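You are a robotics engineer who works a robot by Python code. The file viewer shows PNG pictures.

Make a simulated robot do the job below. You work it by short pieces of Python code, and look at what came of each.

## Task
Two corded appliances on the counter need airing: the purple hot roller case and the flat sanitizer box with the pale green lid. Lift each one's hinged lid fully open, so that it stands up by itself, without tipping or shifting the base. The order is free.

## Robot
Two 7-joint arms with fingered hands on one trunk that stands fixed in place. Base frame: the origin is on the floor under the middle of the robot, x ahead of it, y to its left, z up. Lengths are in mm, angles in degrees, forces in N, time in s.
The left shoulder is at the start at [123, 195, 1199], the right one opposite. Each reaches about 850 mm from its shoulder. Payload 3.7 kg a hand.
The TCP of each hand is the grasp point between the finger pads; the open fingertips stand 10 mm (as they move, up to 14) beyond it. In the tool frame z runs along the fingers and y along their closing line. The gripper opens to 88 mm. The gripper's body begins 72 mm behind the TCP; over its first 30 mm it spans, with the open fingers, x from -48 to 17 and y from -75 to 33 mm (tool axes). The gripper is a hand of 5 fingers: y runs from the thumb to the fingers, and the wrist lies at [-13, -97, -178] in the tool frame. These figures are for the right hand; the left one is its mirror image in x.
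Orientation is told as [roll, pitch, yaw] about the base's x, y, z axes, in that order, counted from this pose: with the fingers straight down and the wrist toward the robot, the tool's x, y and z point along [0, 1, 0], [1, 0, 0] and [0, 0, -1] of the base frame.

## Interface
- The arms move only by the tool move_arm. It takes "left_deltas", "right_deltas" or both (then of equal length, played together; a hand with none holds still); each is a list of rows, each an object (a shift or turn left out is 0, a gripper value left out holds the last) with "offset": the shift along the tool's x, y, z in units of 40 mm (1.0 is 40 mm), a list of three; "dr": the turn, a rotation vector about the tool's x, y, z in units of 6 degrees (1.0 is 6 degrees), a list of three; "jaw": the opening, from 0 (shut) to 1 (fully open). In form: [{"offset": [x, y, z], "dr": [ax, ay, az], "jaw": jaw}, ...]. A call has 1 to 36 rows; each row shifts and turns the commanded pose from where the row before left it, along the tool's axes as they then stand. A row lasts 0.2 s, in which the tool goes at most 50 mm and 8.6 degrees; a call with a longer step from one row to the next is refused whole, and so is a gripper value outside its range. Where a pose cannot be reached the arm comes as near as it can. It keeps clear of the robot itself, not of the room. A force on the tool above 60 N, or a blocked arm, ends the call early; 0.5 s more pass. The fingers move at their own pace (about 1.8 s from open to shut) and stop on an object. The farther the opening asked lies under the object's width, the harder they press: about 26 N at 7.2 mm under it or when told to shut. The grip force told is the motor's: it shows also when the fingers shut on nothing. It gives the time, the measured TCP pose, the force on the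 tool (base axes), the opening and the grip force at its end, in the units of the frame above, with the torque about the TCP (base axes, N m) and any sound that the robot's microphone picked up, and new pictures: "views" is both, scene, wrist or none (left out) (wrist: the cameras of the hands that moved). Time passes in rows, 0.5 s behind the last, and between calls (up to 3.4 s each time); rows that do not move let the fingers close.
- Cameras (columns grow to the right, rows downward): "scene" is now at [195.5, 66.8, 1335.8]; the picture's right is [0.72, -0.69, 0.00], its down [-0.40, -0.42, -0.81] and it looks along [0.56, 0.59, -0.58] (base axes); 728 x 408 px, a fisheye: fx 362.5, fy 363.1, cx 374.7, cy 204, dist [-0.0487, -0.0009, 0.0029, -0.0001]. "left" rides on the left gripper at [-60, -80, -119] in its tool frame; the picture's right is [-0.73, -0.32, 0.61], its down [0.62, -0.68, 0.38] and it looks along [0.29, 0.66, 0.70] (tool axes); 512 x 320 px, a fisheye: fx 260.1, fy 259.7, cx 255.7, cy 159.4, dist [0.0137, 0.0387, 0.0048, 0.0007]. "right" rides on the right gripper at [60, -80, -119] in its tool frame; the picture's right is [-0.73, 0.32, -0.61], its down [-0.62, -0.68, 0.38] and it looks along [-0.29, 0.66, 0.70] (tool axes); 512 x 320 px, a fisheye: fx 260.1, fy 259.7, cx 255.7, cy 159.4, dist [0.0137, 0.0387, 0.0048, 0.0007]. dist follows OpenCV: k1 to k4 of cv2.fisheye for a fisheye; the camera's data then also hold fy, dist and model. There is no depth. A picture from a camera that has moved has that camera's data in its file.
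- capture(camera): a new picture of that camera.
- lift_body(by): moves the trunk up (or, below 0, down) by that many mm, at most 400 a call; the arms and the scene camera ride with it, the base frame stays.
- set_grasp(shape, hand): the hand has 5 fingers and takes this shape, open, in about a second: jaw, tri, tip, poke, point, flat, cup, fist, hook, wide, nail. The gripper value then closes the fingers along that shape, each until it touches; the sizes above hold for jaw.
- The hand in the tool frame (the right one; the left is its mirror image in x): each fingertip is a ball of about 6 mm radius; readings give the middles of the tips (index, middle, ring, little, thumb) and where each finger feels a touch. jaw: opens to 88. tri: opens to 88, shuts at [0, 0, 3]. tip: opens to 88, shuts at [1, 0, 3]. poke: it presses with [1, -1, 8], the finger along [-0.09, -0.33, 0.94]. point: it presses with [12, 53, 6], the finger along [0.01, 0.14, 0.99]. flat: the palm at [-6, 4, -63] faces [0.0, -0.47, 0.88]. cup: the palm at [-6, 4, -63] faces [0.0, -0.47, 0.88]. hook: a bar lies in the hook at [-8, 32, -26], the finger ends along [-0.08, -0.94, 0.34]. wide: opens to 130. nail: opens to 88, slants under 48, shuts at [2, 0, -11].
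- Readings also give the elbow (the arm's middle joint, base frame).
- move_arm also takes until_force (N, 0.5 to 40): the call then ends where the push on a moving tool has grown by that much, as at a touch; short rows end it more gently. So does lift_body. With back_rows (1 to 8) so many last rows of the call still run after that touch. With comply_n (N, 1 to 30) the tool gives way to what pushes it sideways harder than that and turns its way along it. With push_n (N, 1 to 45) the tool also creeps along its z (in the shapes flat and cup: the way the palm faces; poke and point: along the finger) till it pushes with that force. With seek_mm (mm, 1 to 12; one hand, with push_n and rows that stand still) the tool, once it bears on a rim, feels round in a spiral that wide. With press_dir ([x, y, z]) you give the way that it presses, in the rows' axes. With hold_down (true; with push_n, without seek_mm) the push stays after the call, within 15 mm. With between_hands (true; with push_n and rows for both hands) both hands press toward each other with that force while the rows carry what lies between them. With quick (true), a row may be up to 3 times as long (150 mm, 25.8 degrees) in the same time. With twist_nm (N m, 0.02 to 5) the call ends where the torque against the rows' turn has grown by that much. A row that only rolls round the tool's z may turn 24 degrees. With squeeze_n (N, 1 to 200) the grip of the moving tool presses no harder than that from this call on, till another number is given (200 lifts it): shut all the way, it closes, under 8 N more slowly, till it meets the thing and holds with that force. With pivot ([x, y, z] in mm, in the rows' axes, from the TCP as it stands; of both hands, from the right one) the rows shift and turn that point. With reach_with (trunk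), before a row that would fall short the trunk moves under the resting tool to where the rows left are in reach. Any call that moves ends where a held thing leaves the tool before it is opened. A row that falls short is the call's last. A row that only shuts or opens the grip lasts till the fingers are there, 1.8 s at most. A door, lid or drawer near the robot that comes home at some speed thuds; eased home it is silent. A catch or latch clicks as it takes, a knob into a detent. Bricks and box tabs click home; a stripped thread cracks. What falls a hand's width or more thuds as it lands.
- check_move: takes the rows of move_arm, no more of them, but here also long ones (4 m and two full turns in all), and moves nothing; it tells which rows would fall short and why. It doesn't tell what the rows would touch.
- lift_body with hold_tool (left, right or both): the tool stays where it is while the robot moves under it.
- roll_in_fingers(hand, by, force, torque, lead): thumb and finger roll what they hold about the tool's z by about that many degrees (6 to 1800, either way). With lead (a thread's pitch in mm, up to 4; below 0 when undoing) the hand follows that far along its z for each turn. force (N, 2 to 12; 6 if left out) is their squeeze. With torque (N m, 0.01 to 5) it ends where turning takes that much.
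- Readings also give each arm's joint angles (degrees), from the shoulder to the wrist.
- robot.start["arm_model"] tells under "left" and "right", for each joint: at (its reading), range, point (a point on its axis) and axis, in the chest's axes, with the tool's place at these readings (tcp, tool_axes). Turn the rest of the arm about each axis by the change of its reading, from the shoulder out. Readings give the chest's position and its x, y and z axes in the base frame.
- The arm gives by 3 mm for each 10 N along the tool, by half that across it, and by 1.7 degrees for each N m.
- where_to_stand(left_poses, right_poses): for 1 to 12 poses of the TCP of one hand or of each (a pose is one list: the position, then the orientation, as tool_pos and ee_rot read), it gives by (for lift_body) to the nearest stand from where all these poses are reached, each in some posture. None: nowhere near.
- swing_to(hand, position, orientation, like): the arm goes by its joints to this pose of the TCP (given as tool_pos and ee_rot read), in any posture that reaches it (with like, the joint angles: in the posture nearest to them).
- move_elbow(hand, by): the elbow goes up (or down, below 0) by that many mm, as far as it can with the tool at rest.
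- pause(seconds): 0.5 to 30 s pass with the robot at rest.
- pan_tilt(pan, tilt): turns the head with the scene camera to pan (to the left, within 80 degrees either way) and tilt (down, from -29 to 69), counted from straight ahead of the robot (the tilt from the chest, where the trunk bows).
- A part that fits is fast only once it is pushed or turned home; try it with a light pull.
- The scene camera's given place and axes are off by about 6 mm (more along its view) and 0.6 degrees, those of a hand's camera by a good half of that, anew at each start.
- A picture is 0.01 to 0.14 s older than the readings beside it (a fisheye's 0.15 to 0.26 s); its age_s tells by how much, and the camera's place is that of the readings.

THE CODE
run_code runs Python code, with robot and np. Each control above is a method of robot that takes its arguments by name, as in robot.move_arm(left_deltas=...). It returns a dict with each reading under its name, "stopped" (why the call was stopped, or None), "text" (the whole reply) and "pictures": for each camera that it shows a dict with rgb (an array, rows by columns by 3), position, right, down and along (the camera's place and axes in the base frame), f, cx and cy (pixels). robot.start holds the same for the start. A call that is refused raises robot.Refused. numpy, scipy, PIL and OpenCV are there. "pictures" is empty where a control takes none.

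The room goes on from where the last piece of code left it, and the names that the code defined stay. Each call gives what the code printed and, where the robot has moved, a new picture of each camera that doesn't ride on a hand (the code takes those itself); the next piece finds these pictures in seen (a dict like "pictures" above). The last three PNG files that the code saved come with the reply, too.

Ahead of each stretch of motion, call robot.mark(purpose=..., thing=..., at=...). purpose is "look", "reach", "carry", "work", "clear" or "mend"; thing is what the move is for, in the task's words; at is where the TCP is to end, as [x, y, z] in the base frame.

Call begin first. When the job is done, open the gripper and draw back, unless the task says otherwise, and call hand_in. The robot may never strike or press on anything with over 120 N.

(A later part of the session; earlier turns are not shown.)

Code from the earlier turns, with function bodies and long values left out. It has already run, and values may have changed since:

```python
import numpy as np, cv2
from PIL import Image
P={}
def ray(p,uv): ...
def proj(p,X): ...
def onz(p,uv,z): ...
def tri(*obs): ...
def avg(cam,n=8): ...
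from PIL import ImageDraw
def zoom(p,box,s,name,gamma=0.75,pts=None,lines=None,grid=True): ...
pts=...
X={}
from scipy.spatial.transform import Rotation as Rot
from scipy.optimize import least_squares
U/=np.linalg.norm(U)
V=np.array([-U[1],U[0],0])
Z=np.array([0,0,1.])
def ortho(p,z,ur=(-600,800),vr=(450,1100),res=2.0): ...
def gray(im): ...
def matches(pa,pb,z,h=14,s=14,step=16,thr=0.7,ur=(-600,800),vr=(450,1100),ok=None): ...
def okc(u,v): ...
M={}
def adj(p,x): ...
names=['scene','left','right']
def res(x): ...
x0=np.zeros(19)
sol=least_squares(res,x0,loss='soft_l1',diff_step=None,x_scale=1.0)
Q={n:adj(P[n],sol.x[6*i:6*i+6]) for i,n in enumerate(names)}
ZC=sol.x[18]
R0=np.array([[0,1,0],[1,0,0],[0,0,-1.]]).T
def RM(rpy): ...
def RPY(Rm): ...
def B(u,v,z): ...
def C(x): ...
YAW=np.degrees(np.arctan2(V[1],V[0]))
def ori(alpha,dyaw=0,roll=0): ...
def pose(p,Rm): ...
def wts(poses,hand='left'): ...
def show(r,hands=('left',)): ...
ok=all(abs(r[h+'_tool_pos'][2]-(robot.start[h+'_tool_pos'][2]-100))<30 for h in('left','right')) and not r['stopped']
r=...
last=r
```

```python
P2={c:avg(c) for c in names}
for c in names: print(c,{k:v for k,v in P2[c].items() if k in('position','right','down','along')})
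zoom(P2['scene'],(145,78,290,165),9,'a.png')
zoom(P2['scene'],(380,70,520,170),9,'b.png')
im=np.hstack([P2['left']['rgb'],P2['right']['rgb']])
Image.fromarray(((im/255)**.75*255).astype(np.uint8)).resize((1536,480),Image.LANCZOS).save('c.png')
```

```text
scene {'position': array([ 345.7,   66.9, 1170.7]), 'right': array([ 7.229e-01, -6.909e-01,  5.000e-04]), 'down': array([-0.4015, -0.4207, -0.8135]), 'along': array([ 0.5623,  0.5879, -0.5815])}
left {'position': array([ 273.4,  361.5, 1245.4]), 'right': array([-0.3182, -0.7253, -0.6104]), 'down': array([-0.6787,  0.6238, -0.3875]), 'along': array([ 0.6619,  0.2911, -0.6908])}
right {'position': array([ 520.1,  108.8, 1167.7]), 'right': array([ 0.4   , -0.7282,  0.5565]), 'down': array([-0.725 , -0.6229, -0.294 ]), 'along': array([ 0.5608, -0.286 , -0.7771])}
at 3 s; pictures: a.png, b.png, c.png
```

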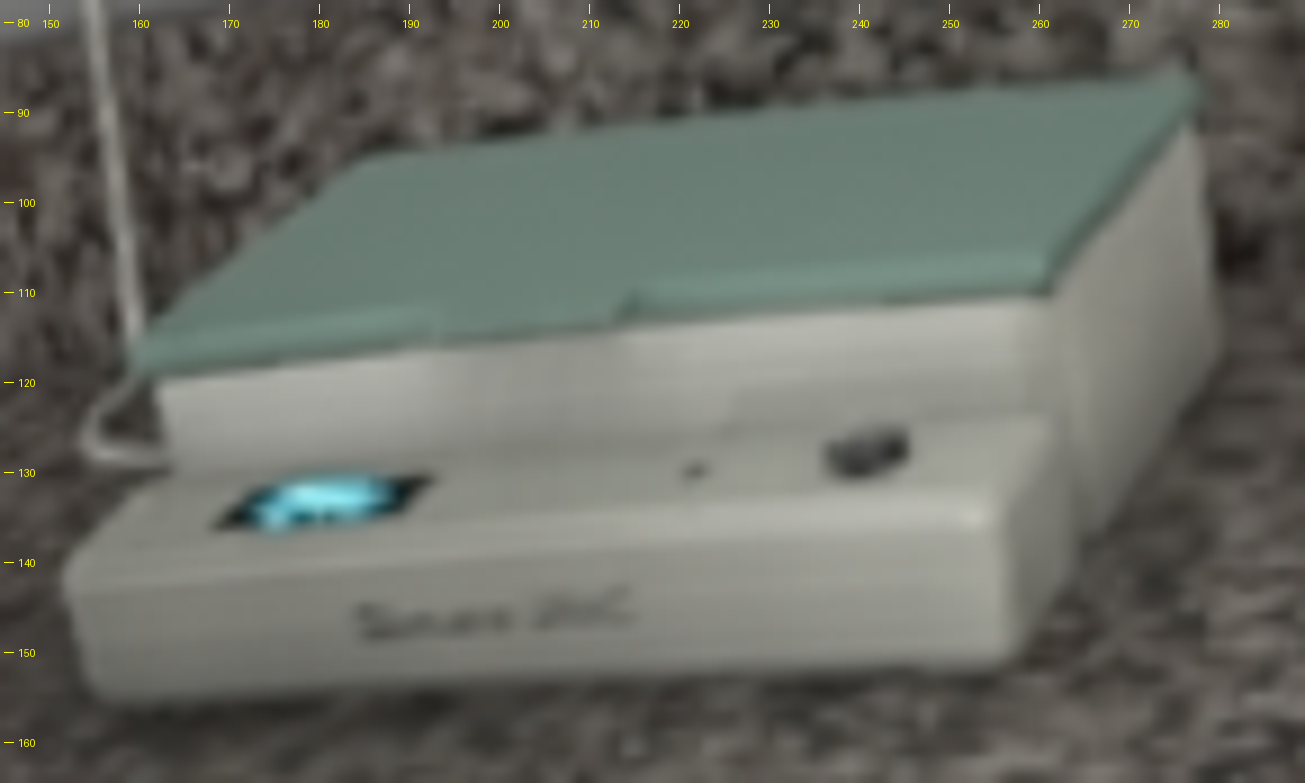

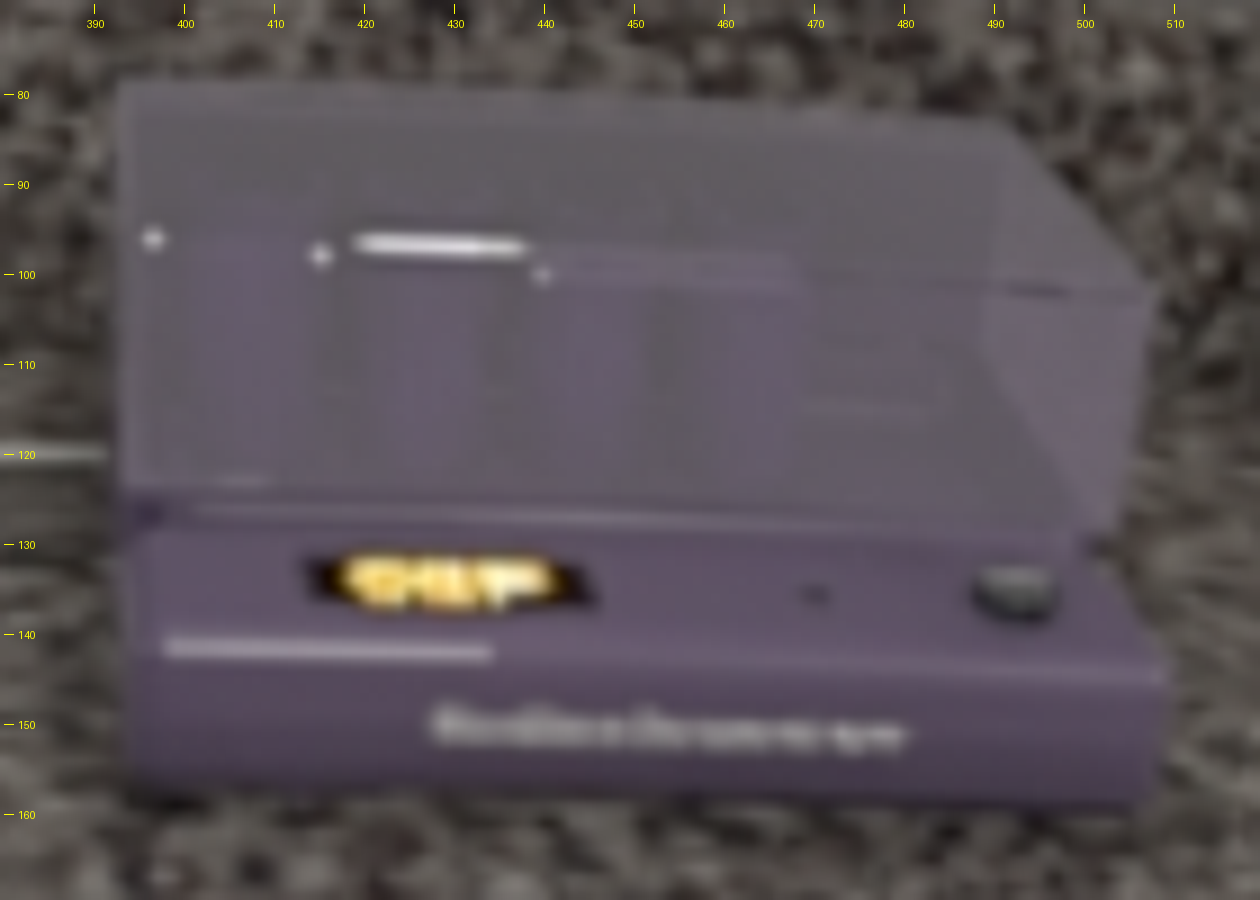

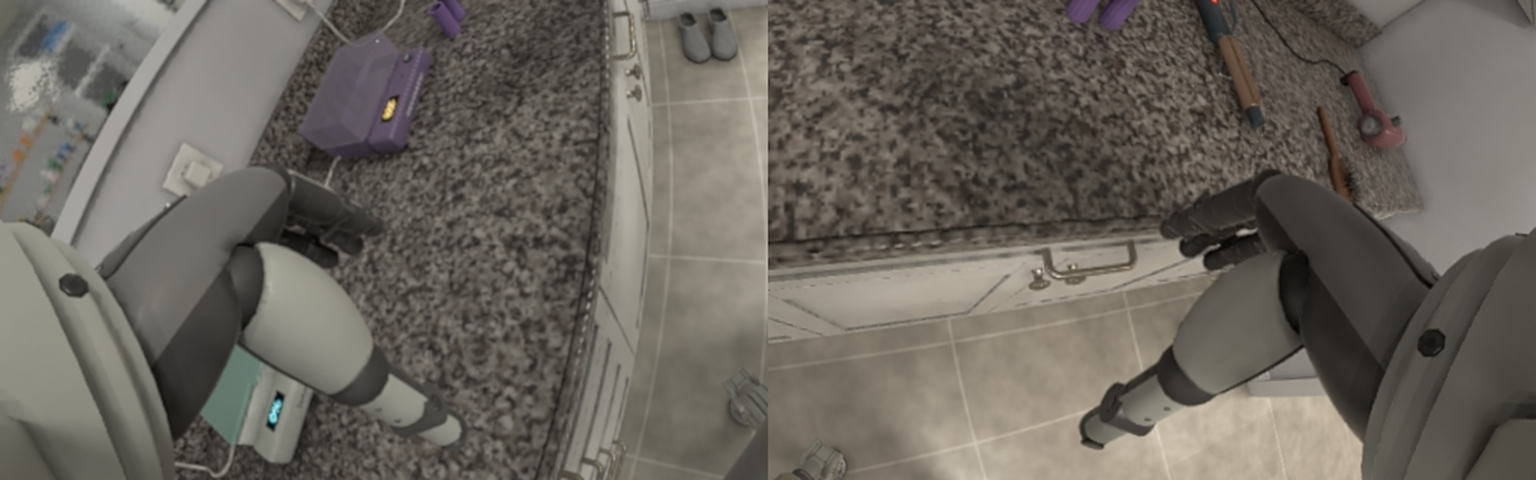

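```python
views={}
def addview(name,cam,p): views[name]=(cam,p)
for c in names: addview(c[0]+'1',c,P[c]);addview(c[0]+'2',c,P2[c])
def adjc(p,x,y=None):
    A=np.stack([p['right'],p['down'],p['along']],1)
    u_,_,vt=np.linalg.svd(A);A=u_@vt
    xx=x if y is None else x+y
    q=dict(p);A2=A@Rot.from_rotvec(np.radians(xx[3:6])).as_matrix()
    q['position']=p['position']+A@xx[:3];q['right'],q['down'],q['along']=A2.T
    return q
MM={('s1','l1'):M['scene','left'],('s1','r1'):M['scene','right'],('l1','r1'):M['left','right']}
def addm(a,b,z=872,ok=okc,thr=0.6,**k):
    m=matches(views[a][1],views[b][1],z,ok=ok,thr=thr,**k)
    if len(m)>4:
        d=np.array([x[3]-x[2] for x in m]);md=np.median(d,0);m=[x for x,e in zip(m,d) if np.linalg.norm(e-md)<7]
        MM[a,b]=m;print(a,b,len(m),C(md))
for a,b in [('s1','s2'),('l1','l2'),('r1','r2'),('s2','l2'),('s2','r2'),('s2','r1'),('s1','l2'),('l2','r2')]: addm(a,b)
PT={
'p_btn':{'s1':(513.2,184.7),'r1':(128.7,50),'l1':(298.7,71),'s2':(492.3,135.3)},
'p_led':{'s1':(496.7,186),'r1':(111,49.3),'l1':(296.7,83),'s2':(470,135.5)},
'p_disp':{'s1':(467,185),'r1':(79.5,45.5),'l1':(290.3,104.2),'s2':(429.5,134.2)},
'p_tfr':{'s1':(525.5,158),'r1':(147.5,25.5),'l1':(283,53.8),'s2':(507.8,101.5)},
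'p_tbl':{'s1':(435.5,134),'l1':(235,115.5),'s2':(392.8,78.5)},
'p_tbr':{'s1':(513,138.5),'l1':(255.5,61),'s2':(491,83.5)},
'p_lfr':{'s1':(520.5,178),'r1':(140,43),'l1':(292.8,66),'s2':(503.5,128.5)},
'p_lfl':{'s1':(439.5,176),'r1':(53.5,32.3),'l1':(275.5,123),'s2':(393.3,123.5)},
'p_tabr':{'s1':(495.8,160.5),'r1':(114,25.5),'s2':(468.3,102)},
'g_tbl':{'s1':(250,137),'l1':(178.3,279.5),'s2':(185,94.8)},
'g_tbr':{'s1':(337,135),'s2':(277,85.8)},
'g_tfl':{'s1':(234,159.5),'l1':(206.5,299),'s2':(159,117)},
'g_lfr':{'s1':(331.5,160.5),'s2':(261,110.2)},
'g_disp':{'s1':(259,176.5),'l1':(231,278.5),'s2':(180.5,133.2)},
'g_led':{'s1':(297.5,176.7),'s2':(221.5,129.8)},
'g_btn':{'s1':(315.5,175.3),'s2':(240.7,127.8)},
'g_tabr':{'s1':(289.7,162.5),'s2':(213,113.5)},
'g_bfr':{'s1':(330.5,195.5),'l1':(266,217),'s2':(257,151)},
}
def trif(Qv,o):
    A=np.zeros((3,3));bb=np.zeros(3)
    for n,uv in o.items():
        p=Qv[n];d=ray(p,uv);Mm=np.eye(3)-np.outer(d,d);A+=Mm;bb+=Mm@p['position']
    return np.linalg.solve(A,bb)
EXTRA=[]
def BA():
    vn=list(views)
    def getQ(x): return {n:adjc(views[n][1],x[6*names.index(views[n][0]):][:6],x[19+6*i:25+6*i]) for i,n in enumerate(vn)}
    arr={k:(np.array([m[0] for m in ms]),np.array([m[1] for m in ms])) for k,ms in MM.items()}
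    def res(x):
        Qv=getQ(x);z=870+x[18];r=[]
        for (a,b),(ua,ub) in arr.items(): r.append(((proj(Qv[b],onz(Qv[a],ua,z))-ub)/0.6).ravel())
        for k,o in PT.items():
            Xx=trif(Qv,o);r+=[(proj(Qv[n],Xx)-np.array(uv))/0.6 for n,uv in o.items()]
        for n,Xw,uv,s in EXTRA: r.append((proj(Qv[n],Xw)-np.array(uv))/s)
        r=np.concatenate(r);r=np.sign(r)*np.sqrt(2*(np.sqrt(1+r*r)-1))
        return np.concatenate([r,x[:18]/np.array([3,3,5]+[.4]*3+([2,2,3]+[.25]*3)*2),x[19:]/np.tile([.6]*3+[.12]*3,len(vn))])
    s=least_squares(res,np.zeros(19+6*len(vn)))
    cov=np.linalg.inv(s.jac.T@s.jac)
    print('mount',np.round(s.x[:18].reshape(3,6),2),'ZC',870+s.x[18],'+-',np.sqrt(cov[18,18]))
    Qv=getQ(s.x)
    for k,o in PT.items():
        X[k]=trif(Qv,o);print(k,C(X[k]),np.round(max(np.linalg.norm(proj(Qv[n],X[k])-uv) for n,uv in o.items()),1))
    return s.x,Qv
xb,QV=BA()
```

```text
s1 s2 167 [-6.9  6.6  0. ]
l1 l2 124 [0.1 0.7 0. ]
r1 r2 47 [-1.8 -1.6  0. ]
s2 l2 132 [  9.5 -11.8   0. ]
s2 r2 45 [ 0.  -6.6  0. ]
s2 r1 70 [ 4.1 -6.9  0. ]
s1 l2 126 [ 4.3 -6.1  0. ]
l2 r2 33 [-4.   4.2  0. ]
mount [[ 2.7   1.21  6.96 -0.12 -0.17  0.04]
 [ 1.4  -1.45  0.51 -0.27 -0.07  0.  ]
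 [-1.93  0.   -6.86 -0.57 -0.36 -0.01]] ZC 881.6308921210494 +- 2.005720098144323
p_btn [404.5 832.6 920.7] 0.4
p_led [364.1 831.7 917.8] 0.3
p_disp [295.5 836.4 916.1] 0.3
p_tfr [434.  861.2 974.2] 0.7
p_tbl [239.7 969.2 974.5] 0.3
p_tbr [435.9 963.6 974.4] 0.7
p_lfr [433.  860.5 920.9] 0.8
p_lfl [237.3 864.3 921.6] 0.7
p_tabr [358.9 850.6 971. ] 0.7
g_tbl [-232.7 1017.5  952.8] 0.4
g_tbr [   1.2 1005.6  955. ] 0.2
g_tfl [-236.8  897.9  949.4] 0.4
g_lfr [ -1.5 892.5 944.1] 0.2
g_disp [-169.7  866.3  921. ] 0.5
g_led [-75.9 863.4 921.4] 0.4
g_btn [-35.3 863.  923.8] 0.1
g_tabr [-92.6 874.6 951.3] 0.2
g_bfr [ -3.5 844.1 884.1] 0.6
at 3 s; pictures: none, as the robot has not moved
```

```python
AM=robot.start['arm_model']
def fk(h,q,r):
    m=AM[h];T=np.eye(4);out=[]
    for a0,pt,ax,qq in zip(m['at'],m['point'],m['axis'],q):
        out.append((T@np.r_[pt,1])[:3])
        ax=np.array(ax)/np.linalg.norm(ax);Rm=Rot.from_rotvec(np.radians(qq-a0)*ax).as_matrix()
        J=np.eye(4);J[:3,:3]=Rm;J[:3,3]=np.array(pt)-Rm@pt;T=T@J
    CA=np.array(r['chest axes']).T;cp=np.array(r['chest position'])
    p=cp+CA@(T@np.r_[m['tcp'],1])[:3];Rm=CA@T[:3,:3]@np.array(m['tool_axes']).T
    return p,Rm,[cp+CA@o for o in out]
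p,Rm,js=fk('left',last['left_joint angles'],last);print(p,RPY(Rm),js[3],last['left_tool_pos'],last['left_elbow'])
def ik(h,p,Rm,r,q0,w=0.002):
    lo,hi=np.array(AM[h]['range']).T
    def f(q):
        a,b,_=fk(h,q,r);return np.r_[a-p,np.degrees(Rot.from_matrix(b@Rm.T).as_rotvec())*3,w*(q-q0)]
    s=least_squares(f,np.clip(q0,lo+.1,hi-.1),bounds=(lo,hi));return s.x,np.linalg.norm(s.fun[:6])
sh=js[1];print('shoulder',sh,C(sh))
WR=np.array([13,-97,-178.])
print('wrist check',Rm.T@(js[5]-p),Rm.T@(js[6]-p))
def wd(tip,Rm,loc): 
    tcp=tip-Rm@np.array(loc);return np.linalg.norm(tcp+Rm@WR-sh)
for nm,tip in [('g0',B(-119,898,930)),('gend',B(-119,1060,1065)),('p0',B(345,868,952)),('p75',B(345,993,1031)),('pend',B(345,1055,1010))]:
    for loc in ([0,-50,2],[0,-25,3],[0,-7,3],[-12,53,6]):
        print(nm,loc,[[int(wd(tip,ori(a,dy),loc)) for a in (20,35,50)] for dy in (0,-20)])
for a in (30,45):
    print('g end',a,wts([pose(B(-119,1070,1070),ori(a))]))
    print('p end',a,wts([pose(B(345,1063,1010),ori(a,-20))]))
```

```text
[ 353.82469972  420.38405533 1127.70592879] [ 0.06301131 -0.37640456  0.03693961] [ 132.68649856  510.61342055 1032.84114087] [353.9, 421.0, 1126.2] [135.4, 510.0, 1029.2]
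shoulder [ 241.2405  194.902  1046.04  ] [  39.6  307.6 1046. ]
wrist check [  12.59987859  -96.90399855 -177.81246753] [  12.534019    -63.82395245 -133.89113155]
g0 [0, -50, 2] [[450, 452, 471], [491, 491, 504]]
g0 [0, -25, 3] [[448, 441, 453], [490, 484, 491]]
g0 [0, -7, 3] [[447, 435, 441], [491, 479, 482]]
g0 [-12, 53, 6] [[453, 420, 407], [505, 478, 466]]
gend [0, -50, 2] [[593, 608, 637], [629, 641, 665]]
gend [0, -25, 3] [[583, 591, 615], [621, 628, 648]]
gend [0, -7, 3] [[577, 580, 600], [616, 619, 635]]
gend [-12, 53, 6] [[562, 547, 554], [610, 599, 605]]
p0 [0, -50, 2] [[481, 485, 502], [459, 464, 486]]
p0 [0, -25, 3] [[478, 474, 486], [455, 451, 466]]
p0 [0, -7, 3] [[477, 468, 475], [453, 443, 453]]
p0 [-12, 53, 6] [[470, 442, 433], [447, 415, 407]]
p75 [0, -50, 2] [[579, 590, 615], [564, 577, 605]]
p75 [0, -25, 3] [[571, 576, 596], [555, 561, 583]]
p75 [0, -7, 3] [[567, 566, 583], [550, 550, 568]]
p75 [-12, 53, 6] [[547, 530, 532], [533, 513, 516]]
pend [0, -50, 2] [[633, 643, 667], [622, 633, 659]]
pend [0, -25, 3] [[626, 629, 648], [613, 617, 638]]
pend [0, -7, 3] [[622, 620, 635], [609, 607, 623]]
pend [-12, 53, 6] [[604, 584, 585], [593, 572, 573]]
g end 30 by: 0.0
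p end 30 by: 0.0
g end 45 by: 0.0
p end 45 by: None
at 3 s; pictures: scene
```

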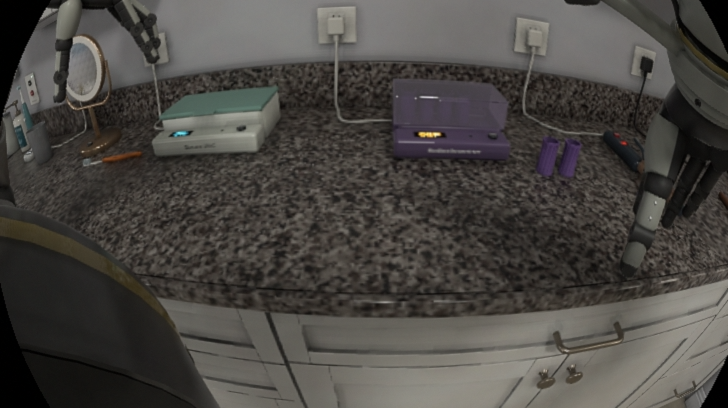

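```python
def tips(r,h='left'): return np.array(r[h+'_tool_pos'])+np.array(r[h+'_fingertips'])@RM(r[h+'_ee_rot']).T
def circ(p,c,rad=6):
    d=c-p['position'];d/=np.linalg.norm(d);a=np.cross(d,Z);a/=np.linalg.norm(a);b=np.cross(d,a)
    t=np.linspace(0,2*np.pi,25);return proj(p,c+rad*(np.cos(t)[:,None]*a+np.sin(t)[:,None]*b))
def ov(n,r,h,box,s,name):
    zoom(QV[n],box,s,name,lines=[circ(QV[n],c) for c in tips(r,h)],gamma=0.6)
ov('l2',last,'left',(190,120,330,320),5,'t1.png')
ov('r2',last,'right',(190,120,330,320),5,'t2.png')
ov('s2',last,'left',(40,0,180,120),6,'t3.png')
ov('s2',last,'right',(600,170,728,290),6,'t4.png')
def hcat(fs,name):
    ims=[Image.open(f) for f in fs];W=sum(i.width for i in ims);H=max(i.height for i in ims);o=Image.new('RGB',(W,H));x=0
    for i in ims:o.paste(i,(x,0));x+=i.width
    o.save(name)
hcat(['t1.png','t2.png'],'a.png');hcat(['t3.png','t4.png'],'b.png')
ov('s1',robot.start,'left',(180,0,320,90),6,'t3.png')
ov('s1',robot.start,'right',(620,90,728,190),6,'t4.png')
hcat(['t3.png','t4.png'],'c.png')
```

```text
at 3 s; pictures: t3.png, t4.png, c.png
```

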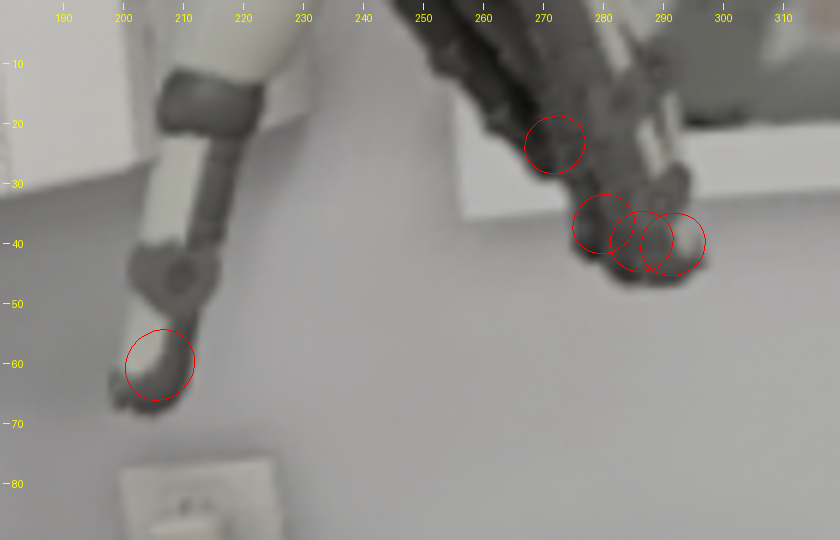

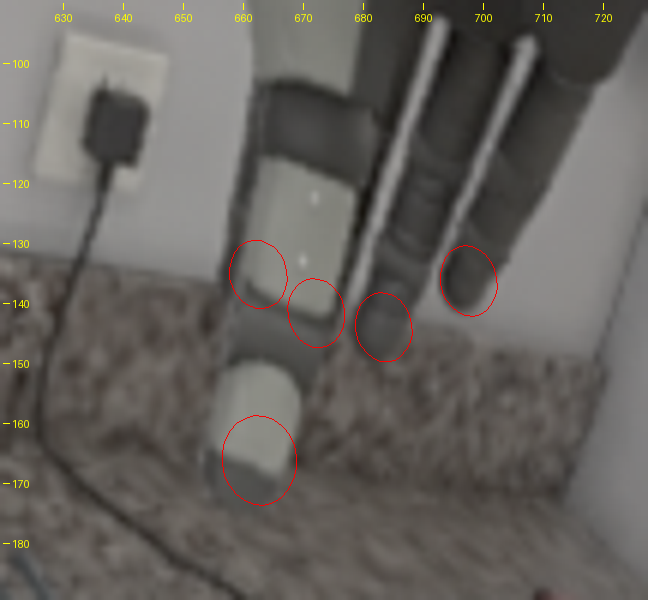

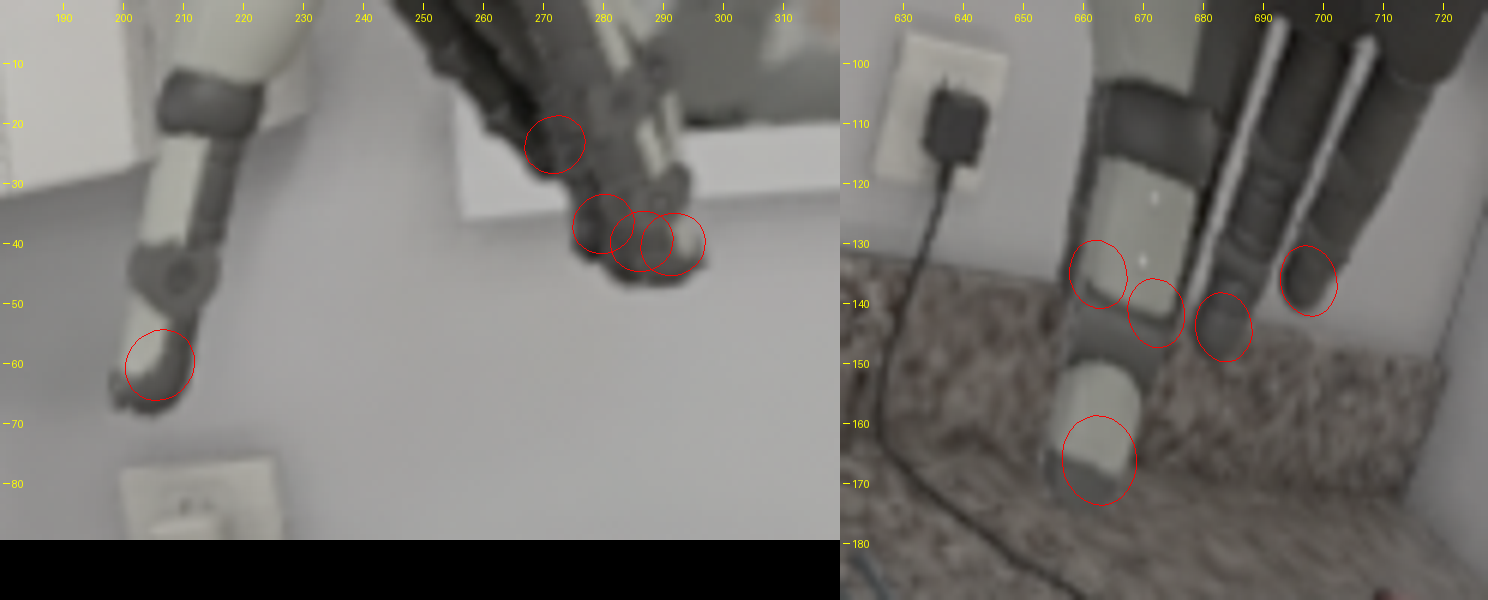

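View /workdir/runs/start0/a.png

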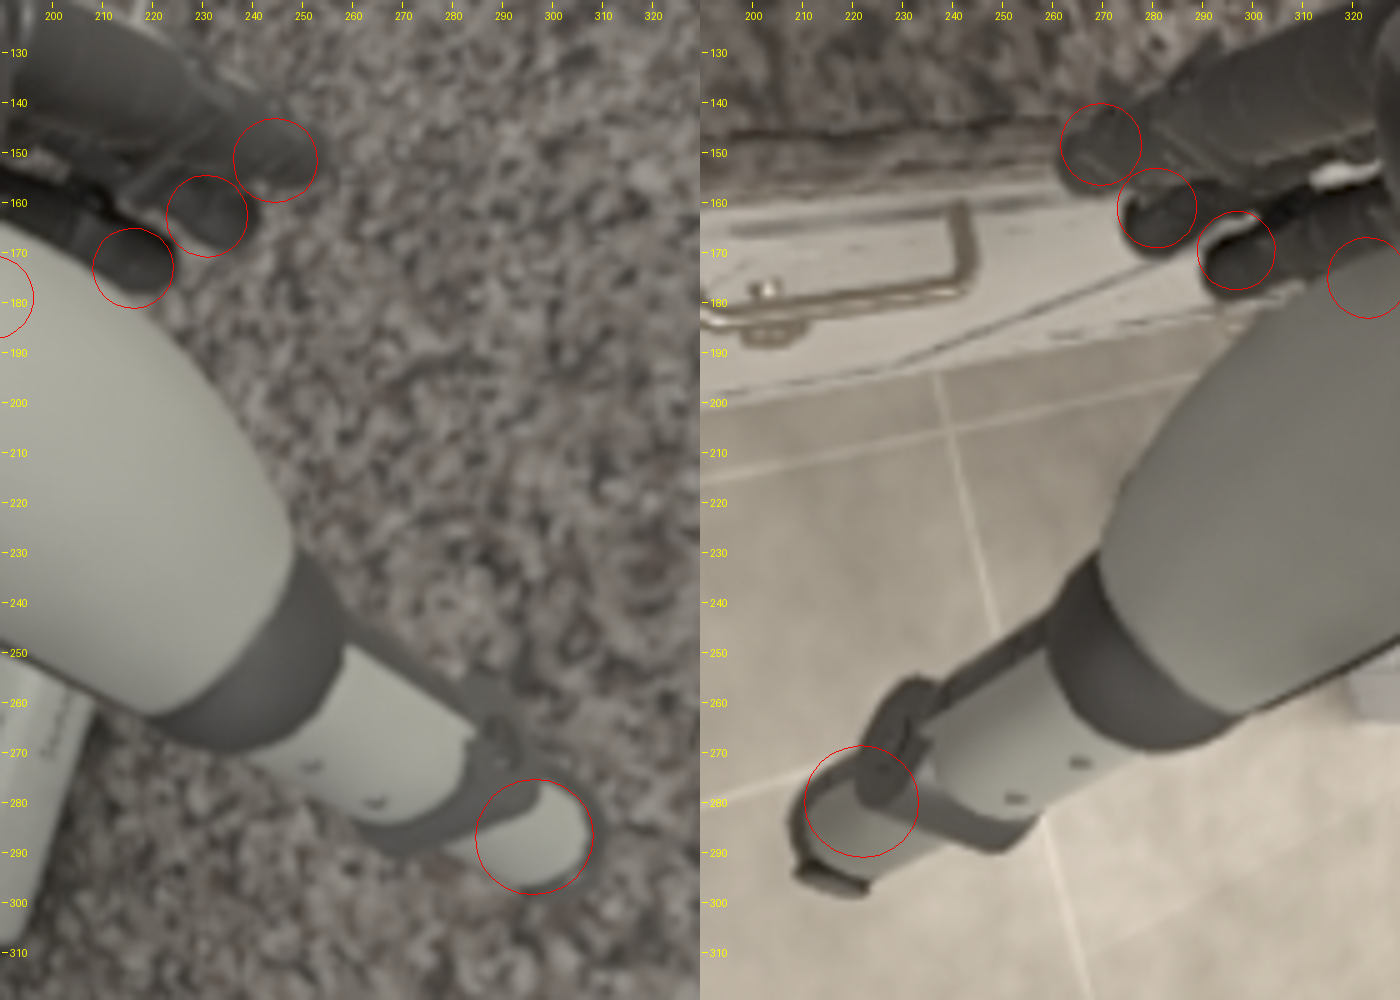

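View /workdir/runs/start0/b.png

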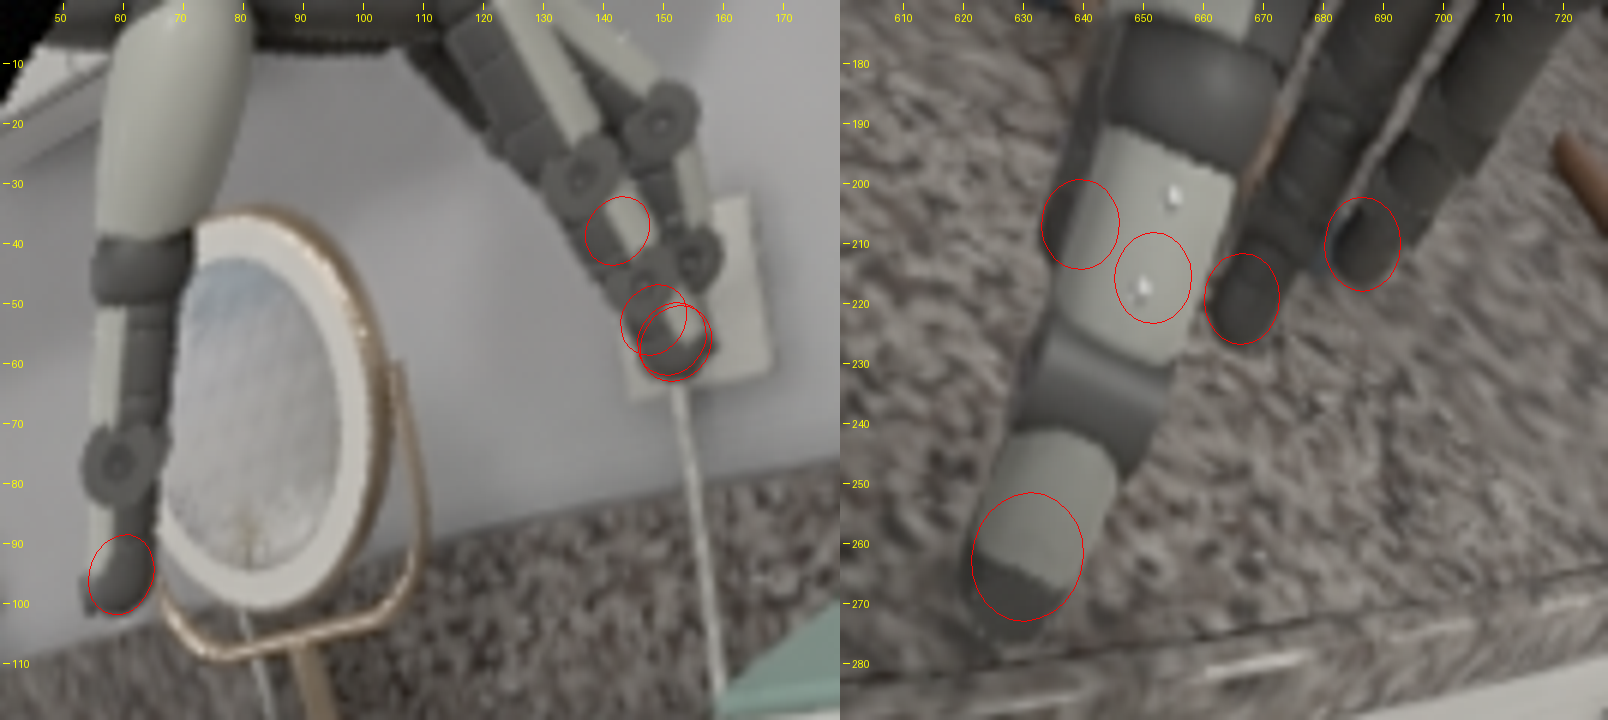

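```python
from scipy.spatial.transform import Slerp
def cur(r,h='left'): return np.array(r[h+'_tool_pos'],float),RM(r[h+'_ee_rot'])
def mkrows(p0,R0_,poses,jaws=None):
    rows=[]
    for i,(p,Rm) in enumerate(poses):
        row={'offset':[float(a) for a in R0_.T@(p-p0)/40],'dr':[float(a) for a in np.degrees(Rot.from_matrix(R0_.T@Rm).as_rotvec())/6]}
        if jaws is not None: row['jaw']=float(jaws[i])
        rows.append(row);p0,R0_=p,Rm
    return rows
def ease(n): t=np.arange(1,n+1)/n;return 0.5-0.5*np.cos(np.pi*t)
def bez(ctrl,s):
    c=[np.array(x,float) for x in ctrl]
    while len(c)>1: c=[a+(b-a)*s for a,b in zip(c[:-1],c[1:])]
    return c[0]
def path(ctrl,Ra,Rb,n,rs=lambda s:s):
    sl=Slerp([0,1],Rot.from_matrix([Ra,Rb]))
    return [(bez(ctrl,s),sl(min(1,max(0,rs(s)))).as_matrix()) for s in ease(n)]
TH=np.array([-0.5,-28,3.])
p0,Ra=cur(last);Rg=ori(30,3)
pre=B(-117,838,944)-Rg@TH
ps=path([p0,B(-70,680,1110),B(-115,770,1000),pre],Ra,Rg,17)
rows=mkrows(p0,Ra,ps,np.clip(1-np.arange(1,18)/16,0.5,1))
print(max(np.linalg.norm(r['offset'])*40 for r in rows),max(np.linalg.norm(r['dr'])*6 for r in rows))
c=robot.check_move(left_deltas=rows);print(c['text']);print([k for k in c])
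q=np.array(last['left_joint angles'])
for p,Rm in ps:
    q,e=ik('left',p,Rm,last,q,0.02);print(np.round(q),round(e,1),C(fk('left',q,last)[2][3]),C(p+Rm@WR))
```

```text
34.18233328265736 6.999465013323043
every row is in reach
left fingertips at the last pose, as now bent (base frame): [[524.0, 711.0, 1010.0], [514.0, 721.0, 1011.0], [502.0, 728.0, 1012.0], [482.0, 725.0, 1019.0], [487.0, 676.0, 925.0]]
['stopped', 'text', 'every row is in reach', 'left fingertips at the last pose, as now bent (base frame)', 'pictures']
[ -29.   67.  142.  125.  117. -114.   21.] 0.0 [-258.5  457.7 1030.5] [-116.3  491.7 1302.3]
[ -28.   66.  140.  124.  115. -112.   19.] 0.0 [-260.3  453.5 1027. ] [-119.5  495.5 1298.4]
[ -27.   65.  138.  124.  111. -110.   17.] 0.0 [-263.3  446.3 1021. ] [-124.4  501.5 1291. ]
[ -26.   62.  134.  125.  106. -105.   14.] 0.0 [-266.9  436.1 1012. ] [-130.5  509.3 1279. ]
[ -24.   59.  129.  125.  101. -100.   11.] 0.0 [-270.4  423.4  999.9] [-137.2  518.4 1261.6]
[-22.  56. 123. 126.  94. -92.   9.] 0.0 [-272.8  409.1  984.9] [-143.6  528.5 1238.4]
[-19.  52. 116. 127.  87. -84.   8.] 0.0 [-273.3  394.5  967.4] [-148.8  539.6 1209.7]
[-17.  49. 109. 128.  79. -75.   8.] 0.0 [-271.3  381.3  948.4] [-152.3  551.4 1176.7]
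[-14.  45. 101. 128.  70. -66.  10.] 0.0 [-266.5  371.4  928.4] [-153.4  564.1 1141.2]
[-10.  43.  93. 128.  60. -58.  12.] 0.0 [-258.4  366.6  906.9] [-152.1  577.5 1105.4]
[ -5.  41.  85. 127.  50. -52.  15.] 0.0 [-246.   367.4  883.4] [-148.4  591.4 1071.7]
[  1.  39.  79. 125.  39. -47.  18.] 0.0 [-229.2  372.5  858.6] [-143.1  605.2 1041.8]
[  7.  37.  73. 123.  31. -43.  20.] 0.0 [-209.6  379.9  835.5] [-136.8  618.3 1017.1]
[ 13.  36.  69. 121.  24. -40.  21.] 0.0 [-189.9  387.5  816.8] [-130.5  629.7  998.1]
[ 17.  34.  66. 120.  19. -38.  21.] 0.0 [-173.4  394.   803.6] [-125.2  638.6  985. ]
[ 20.  33.  65. 118.  16. -37.  22.] 0.0 [-162.4  398.3  795.9] [-121.7  644.3  977.3]
[ 21.  33.  64. 118.  15. -36.  22.] 0.0 [-158.6  399.8  793.4] [-120.5  646.3  974.7]
at 3 s; pictures: scene
```

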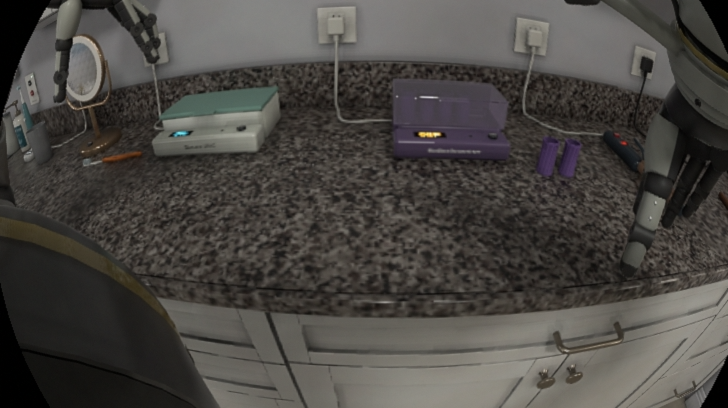

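```python
def ike(h,p,Rm,r,q0,ez):
    lo,hi=np.array(AM[h]['range']).T
    def f(q):
        a,b,js=fk(h,q,r);return np.r_[a-p,np.degrees(Rot.from_matrix(b@Rm.T).as_rotvec())*3,0.1*(js[3][2]-ez)]
    s=least_squares(f,np.clip(q0,lo+.1,hi-.1),bounds=(lo,hi));return s.x,np.linalg.norm(s.fun[:6])
qq=q.copy();fam={}
for ez in (850,900,950,1000,1030,1060,1100):
    qq,e=ike('left',pre,Rg,last,qq,ez);fam[ez]=qq;print(ez,np.round(qq),round(e,2),C(fk('left',qq,last)[2][3]))
qa=np.array(last['left_joint angles'])
for s in np.linspace(0,1,11):
    p,Rm,js=fk('left',qa+(fam[1030]-qa)*s,last);print(round(s,1),C(p),np.round(RPY(Rm)),'elb',C(js[3]),'wr',C(js[5]),'thumb',C(p+Rm@[0,-50,2]))
# continuation through the lid's arc with least joint motion
q=fam[1030]
for th in range(0,111,10):
    t=np.radians(th);tip=B(-117,1012-125*np.cos(t),944+125*np.sin(t));q,e=ik('left',tip-Rg@TH,Rg,last,q,0.02);print(th,np.round(q),round(e,1),C(fk('left',q,last)[2][3]))
```

```text
850 [  3.  40.  64. 118.   0. -34.  51.] 0.0 [-220.3  382.7  850. ]
900 [-10.  45.  66. 118. -11. -35.  72.] 0.0 [-252.5  378.   900. ]
950 [-23.  48.  68. 118. -19. -38.  89.] 0.0 [-272.3  379.2  950. ]
1000 [-37.  52.  73. 118. -25. -42. 104.] 0.0 [-282.1  385.1 1000. ]
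1030 [-46.  53.  76. 118. -28. -44. 112.] 0.0 [-283.6  390.7 1030. ]
1060 [-55.  54.  80. 118. -30. -47. 119.] 0.0 [-281.7  397.9 1060. ]
1100 [-66.  55.  84. 118. -31. -51. 127.] 0.03 [-276.   407.3 1091.8]
0.0 [ -34.9  548.4 1127.7] [ 0. -0.  0.] elb [-257.   460.7 1032.8] wr [-114.3  489.5 1304.9] thumb [ -71.   513.8 1125.4]
0.1 [ -29.2  607.1 1120.1] [-4. -4. 18.] elb [-259.5  455.8 1032. ] wr [-103.   523.  1289.3] thumb [ -52.4  563.1 1114.6]
0.2 [ -36.3  665.6 1108.5] [-7. -8. 35.] elb [-262.   450.5 1031.2] wr [ -93.9  554.3 1268.2] thumb [ -45.6  617.2 1099.6]
0.3 [ -54.   719.1 1095.3] [-10. -13.  50.] elb [-264.6  444.8 1030.4] wr [ -87.3  582.8 1241.9] thumb [ -50.6  671.  1082. ]
0.4 [ -78.   764.6 1082.7] [-12. -20.  62.] elb [-267.3  438.6 1029.6] wr [ -83.5  607.5 1211. ] thumb [ -64.9  720.2 1063.8]
0.5 [-103.   800.6 1071.7] [-14. -28.  71.] elb [-270.   432.  1028.9] wr [ -82.6  627.9 1176.3] thumb [ -84.2  761.6 1046.6]
0.6 [-123.6  827.  1061.6] [-16. -37.  77.] elb [-272.7  424.8 1028.4] wr [ -84.6  643.3 1138.5] thumb [-103.1  793.8 1030.3]
0.7 [-136.   844.7 1050.1] [-17. -45.  79.] elb [-275.5  417.1 1028.2] wr [ -89.6  653.1 1098.5] thumb [-117.1  816.5 1013.3]
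0.8 [-138.2  854.4 1033.4] [-16. -53.  76.] elb [-278.3  408.9 1028.4] wr [ -97.3  657.1 1057.3] thumb [-123.8  829.7  992.4]
0.9 [-131.2  856.3 1007.6] [-10. -58.  65.] elb [-281.   400.1 1028.9] wr [-107.5  655.  1015.7] thumb [-122.9  833.3  964. ]
1.0 [-118.1  849.4  969.7] [ -0. -60.  49.] elb [-283.6  390.7 1030. ] wr [-120.   646.5  974.8] thumb [-116.9  826.1  925.5]
0 [-45.  60.  76. 108. -27. -42. 113.] 0.0 [-270.2  431.4 1028.8]
10 [-47.  60.  80. 108. -23. -41. 109.] 0.0 [-270.7  431.  1035.8]
20 [-49.  61.  85. 107. -18. -39. 106.] 0.0 [-269.5  434.3 1042.7]
30 [-50.  62.  89. 106. -14. -38. 103.] 0.0 [-266.7  441.  1049. ]
40 [-52.  64.  93. 103. -10. -37. 100.] 0.0 [-262.1  450.8 1054.4]
50 [-54.  66.  97.  99.  -7. -35.  96.] 0.0 [-255.7  463.3 1058.3]
60 [-55.  69. 100.  94.  -4. -33.  94.] 0.0 [-247.5  477.9 1060.6]
70 [-56.  72. 102.  89.  -2. -31.  91.] 0.0 [-237.2  494.  1061.2]
80 [-56.  76. 104.  83.  -1. -28.  88.] 0.0 [-225.   511.1 1060.2]
90 [-57.  80. 105.  77.  -0. -26.  86.] 0.0 [-210.7  528.5 1058. ]
100 [-57.  84. 106.  69.  -1. -23.  85.] 0.0 [-194.4  545.8 1055. ]
110 [-56.  88. 106.  62.  -2. -19.  86.] 0.0 [-176.2  562.5 1051.9]
at 3 s; pictures: none, as the robot has not moved
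```

```python
robot.mark(purpose='reach',thing='lid of the flat sanitizer box',at=[float(a) for a in pre])
r=robot.swing_to(hand='left',position=[float(a) for a in pre],orientation=[float(a) for a in RPY(Rg)],like=[float(a) for a in fam[1000]])
show(r);last=r;print(r['left_fingertips'],C(tips(r)[4]))
def look(tag,cams=('left','scene')):
    for c in cams:
        p=avg(c,6);addview(c[0]+tag,c,p);QV[c[0]+tag]=adjc(p,xb[6*names.index(c):][:6])
look('3')
zoom(QV['l3'],(0,0,512,320),3,'a.png',grid=False,pts=[proj(QV['l3'],X[k]) for k in X if k[0]=='g'])
```

```text
t 6.9 stopped: None
left tcp uvz [-117.9  849.6  968.8] rot [-0.2, -59.9, 49.7] F [-0.3 -0.3 -0.6] T [ 0.014 -0.    -0.02 ] open 87.9 elbow [-278.7  381.7  974.8] q [-30.2, 50.1, 70.0, 118.0, -22.5, -39.7, 96.6]
chest [226.5, 0.1, 1060.5] [[0.7582, 0.0, -0.652], [0.0, 1.0, 0.0], [0.652, 0.0, 0.7582]] [-74.0, 342.0]
[[-4.9, 49.0, 2.3], [9.2, 50.5, 3.0], [22.6, 49.8, 0.2], [36.5, 47.7, -16.2], [-0.7, -49.8, 1.9]] [-115.8  826.3  924.8]
at 7 s; pictures: scene, a.png
```

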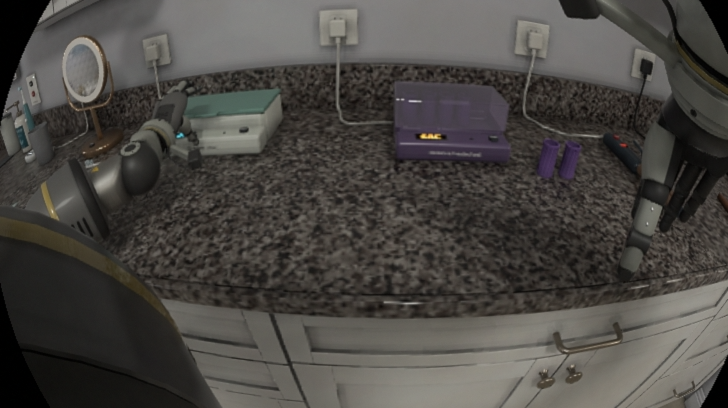

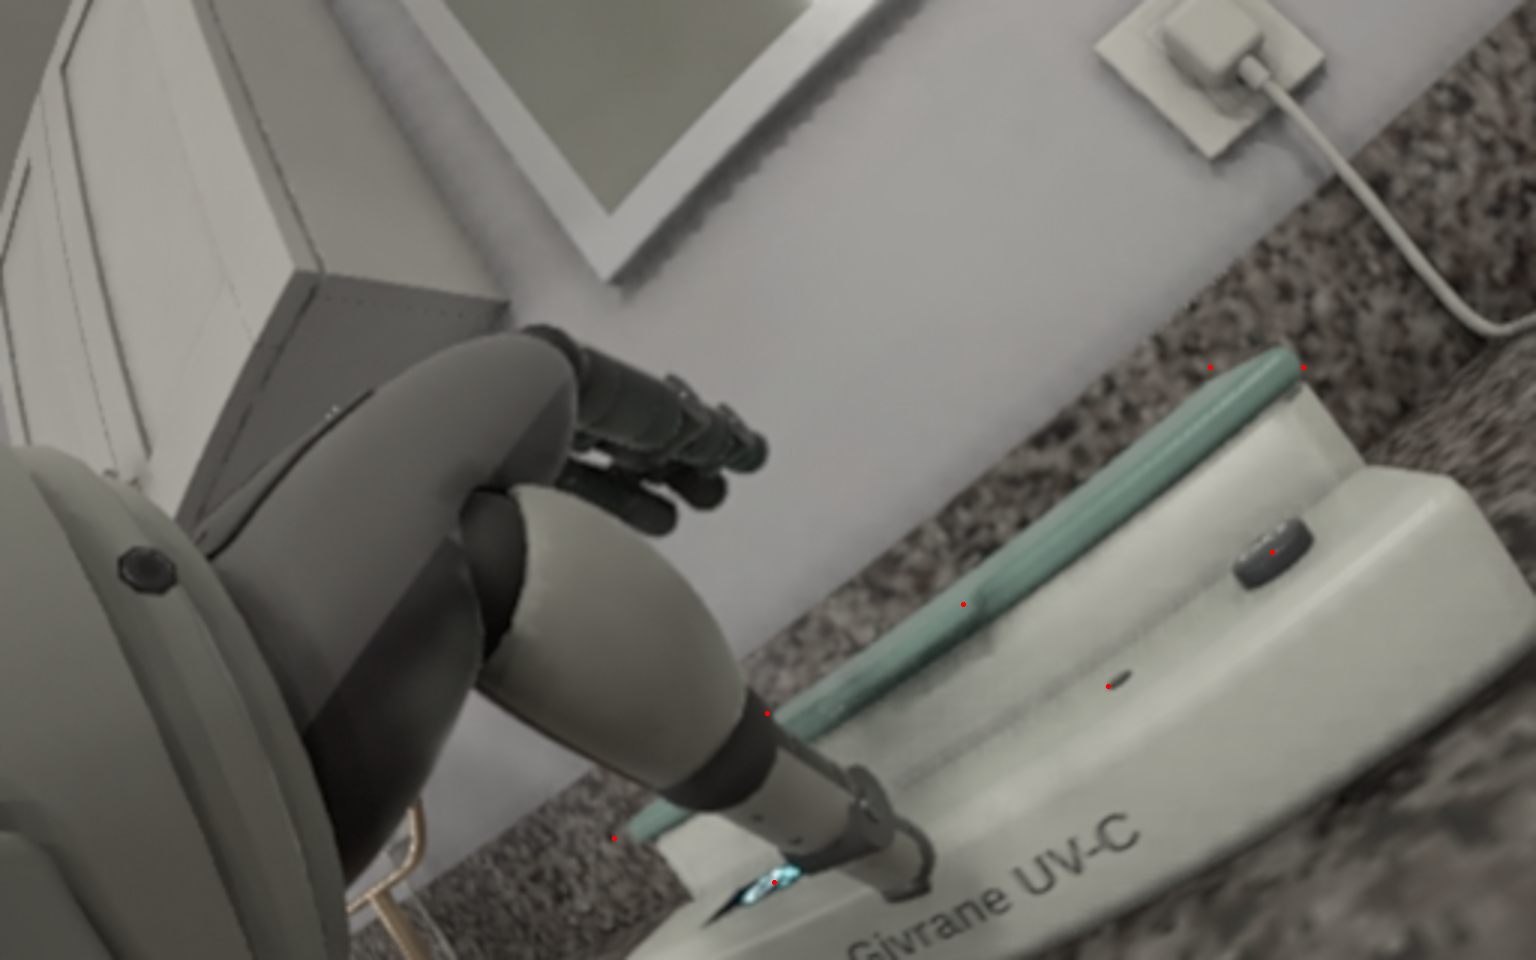

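```python
def plane(p,o,a,b,ar,br,s,name,gamma=.8,lines=None,tick=10,contrast=None):
    # view resampled on the plane o+i*a+j*b ; b is up in the picture
    i=np.arange(ar[0],ar[1],1/s);j=np.arange(br[1],br[0],-1/s);ii,jj=np.meshgrid(i,j)
    W=o+ii[...,None]*a+jj[...,None]*b;q=proj(p,W.reshape(-1,3)).reshape(*ii.shape,2).astype(np.float32)
    im=cv2.remap(p['rgb'].astype(np.float32),q[...,0],q[...,1],cv2.INTER_CUBIC)
    if contrast: im=(im-contrast[0])*255/(contrast[1]-contrast[0])
    im=Image.fromarray((np.clip(im/255,0,1)**gamma*255).astype(np.uint8));d=ImageDraw.Draw(im)
    f=lambda x,y:((x-ar[0])*s,(br[1]-y)*s)
    for x in range(int(ar[0]//tick+1)*tick,int(ar[1]),tick): d.line([f(x,br[1]),f(x,br[1]-8/s)],fill='yellow');d.text((f(x,0)[0]-10,10),str(x),fill='yellow')
    for y in range(int(br[0]//tick+1)*tick,int(br[1]),tick): d.line([f(ar[0],y),f(ar[0]+8/s,y)],fill='yellow');d.text((10,f(0,y)[1]-5),str(y),fill='yellow')
    for L in lines or []: d.line([f(*q_) for q_ in L],fill='red')
    im.save(name)
print(C(QV['l3']['position']))
plane(QV['l3'],B(0,892,0),U,Z,(-255,20),(890,975),5.5,'a.png')
plane(QV['l3'],B(0,892,0),U,Z,(-180,-60),(915,970),12,'b.png',contrast=(50,190))
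zoom(QV['l3'],(380,100,470,200),9,'c.png')
```

```text
[-49.7 711.  961.6]
at 7 s; pictures: a.png, b.png, c.png
```

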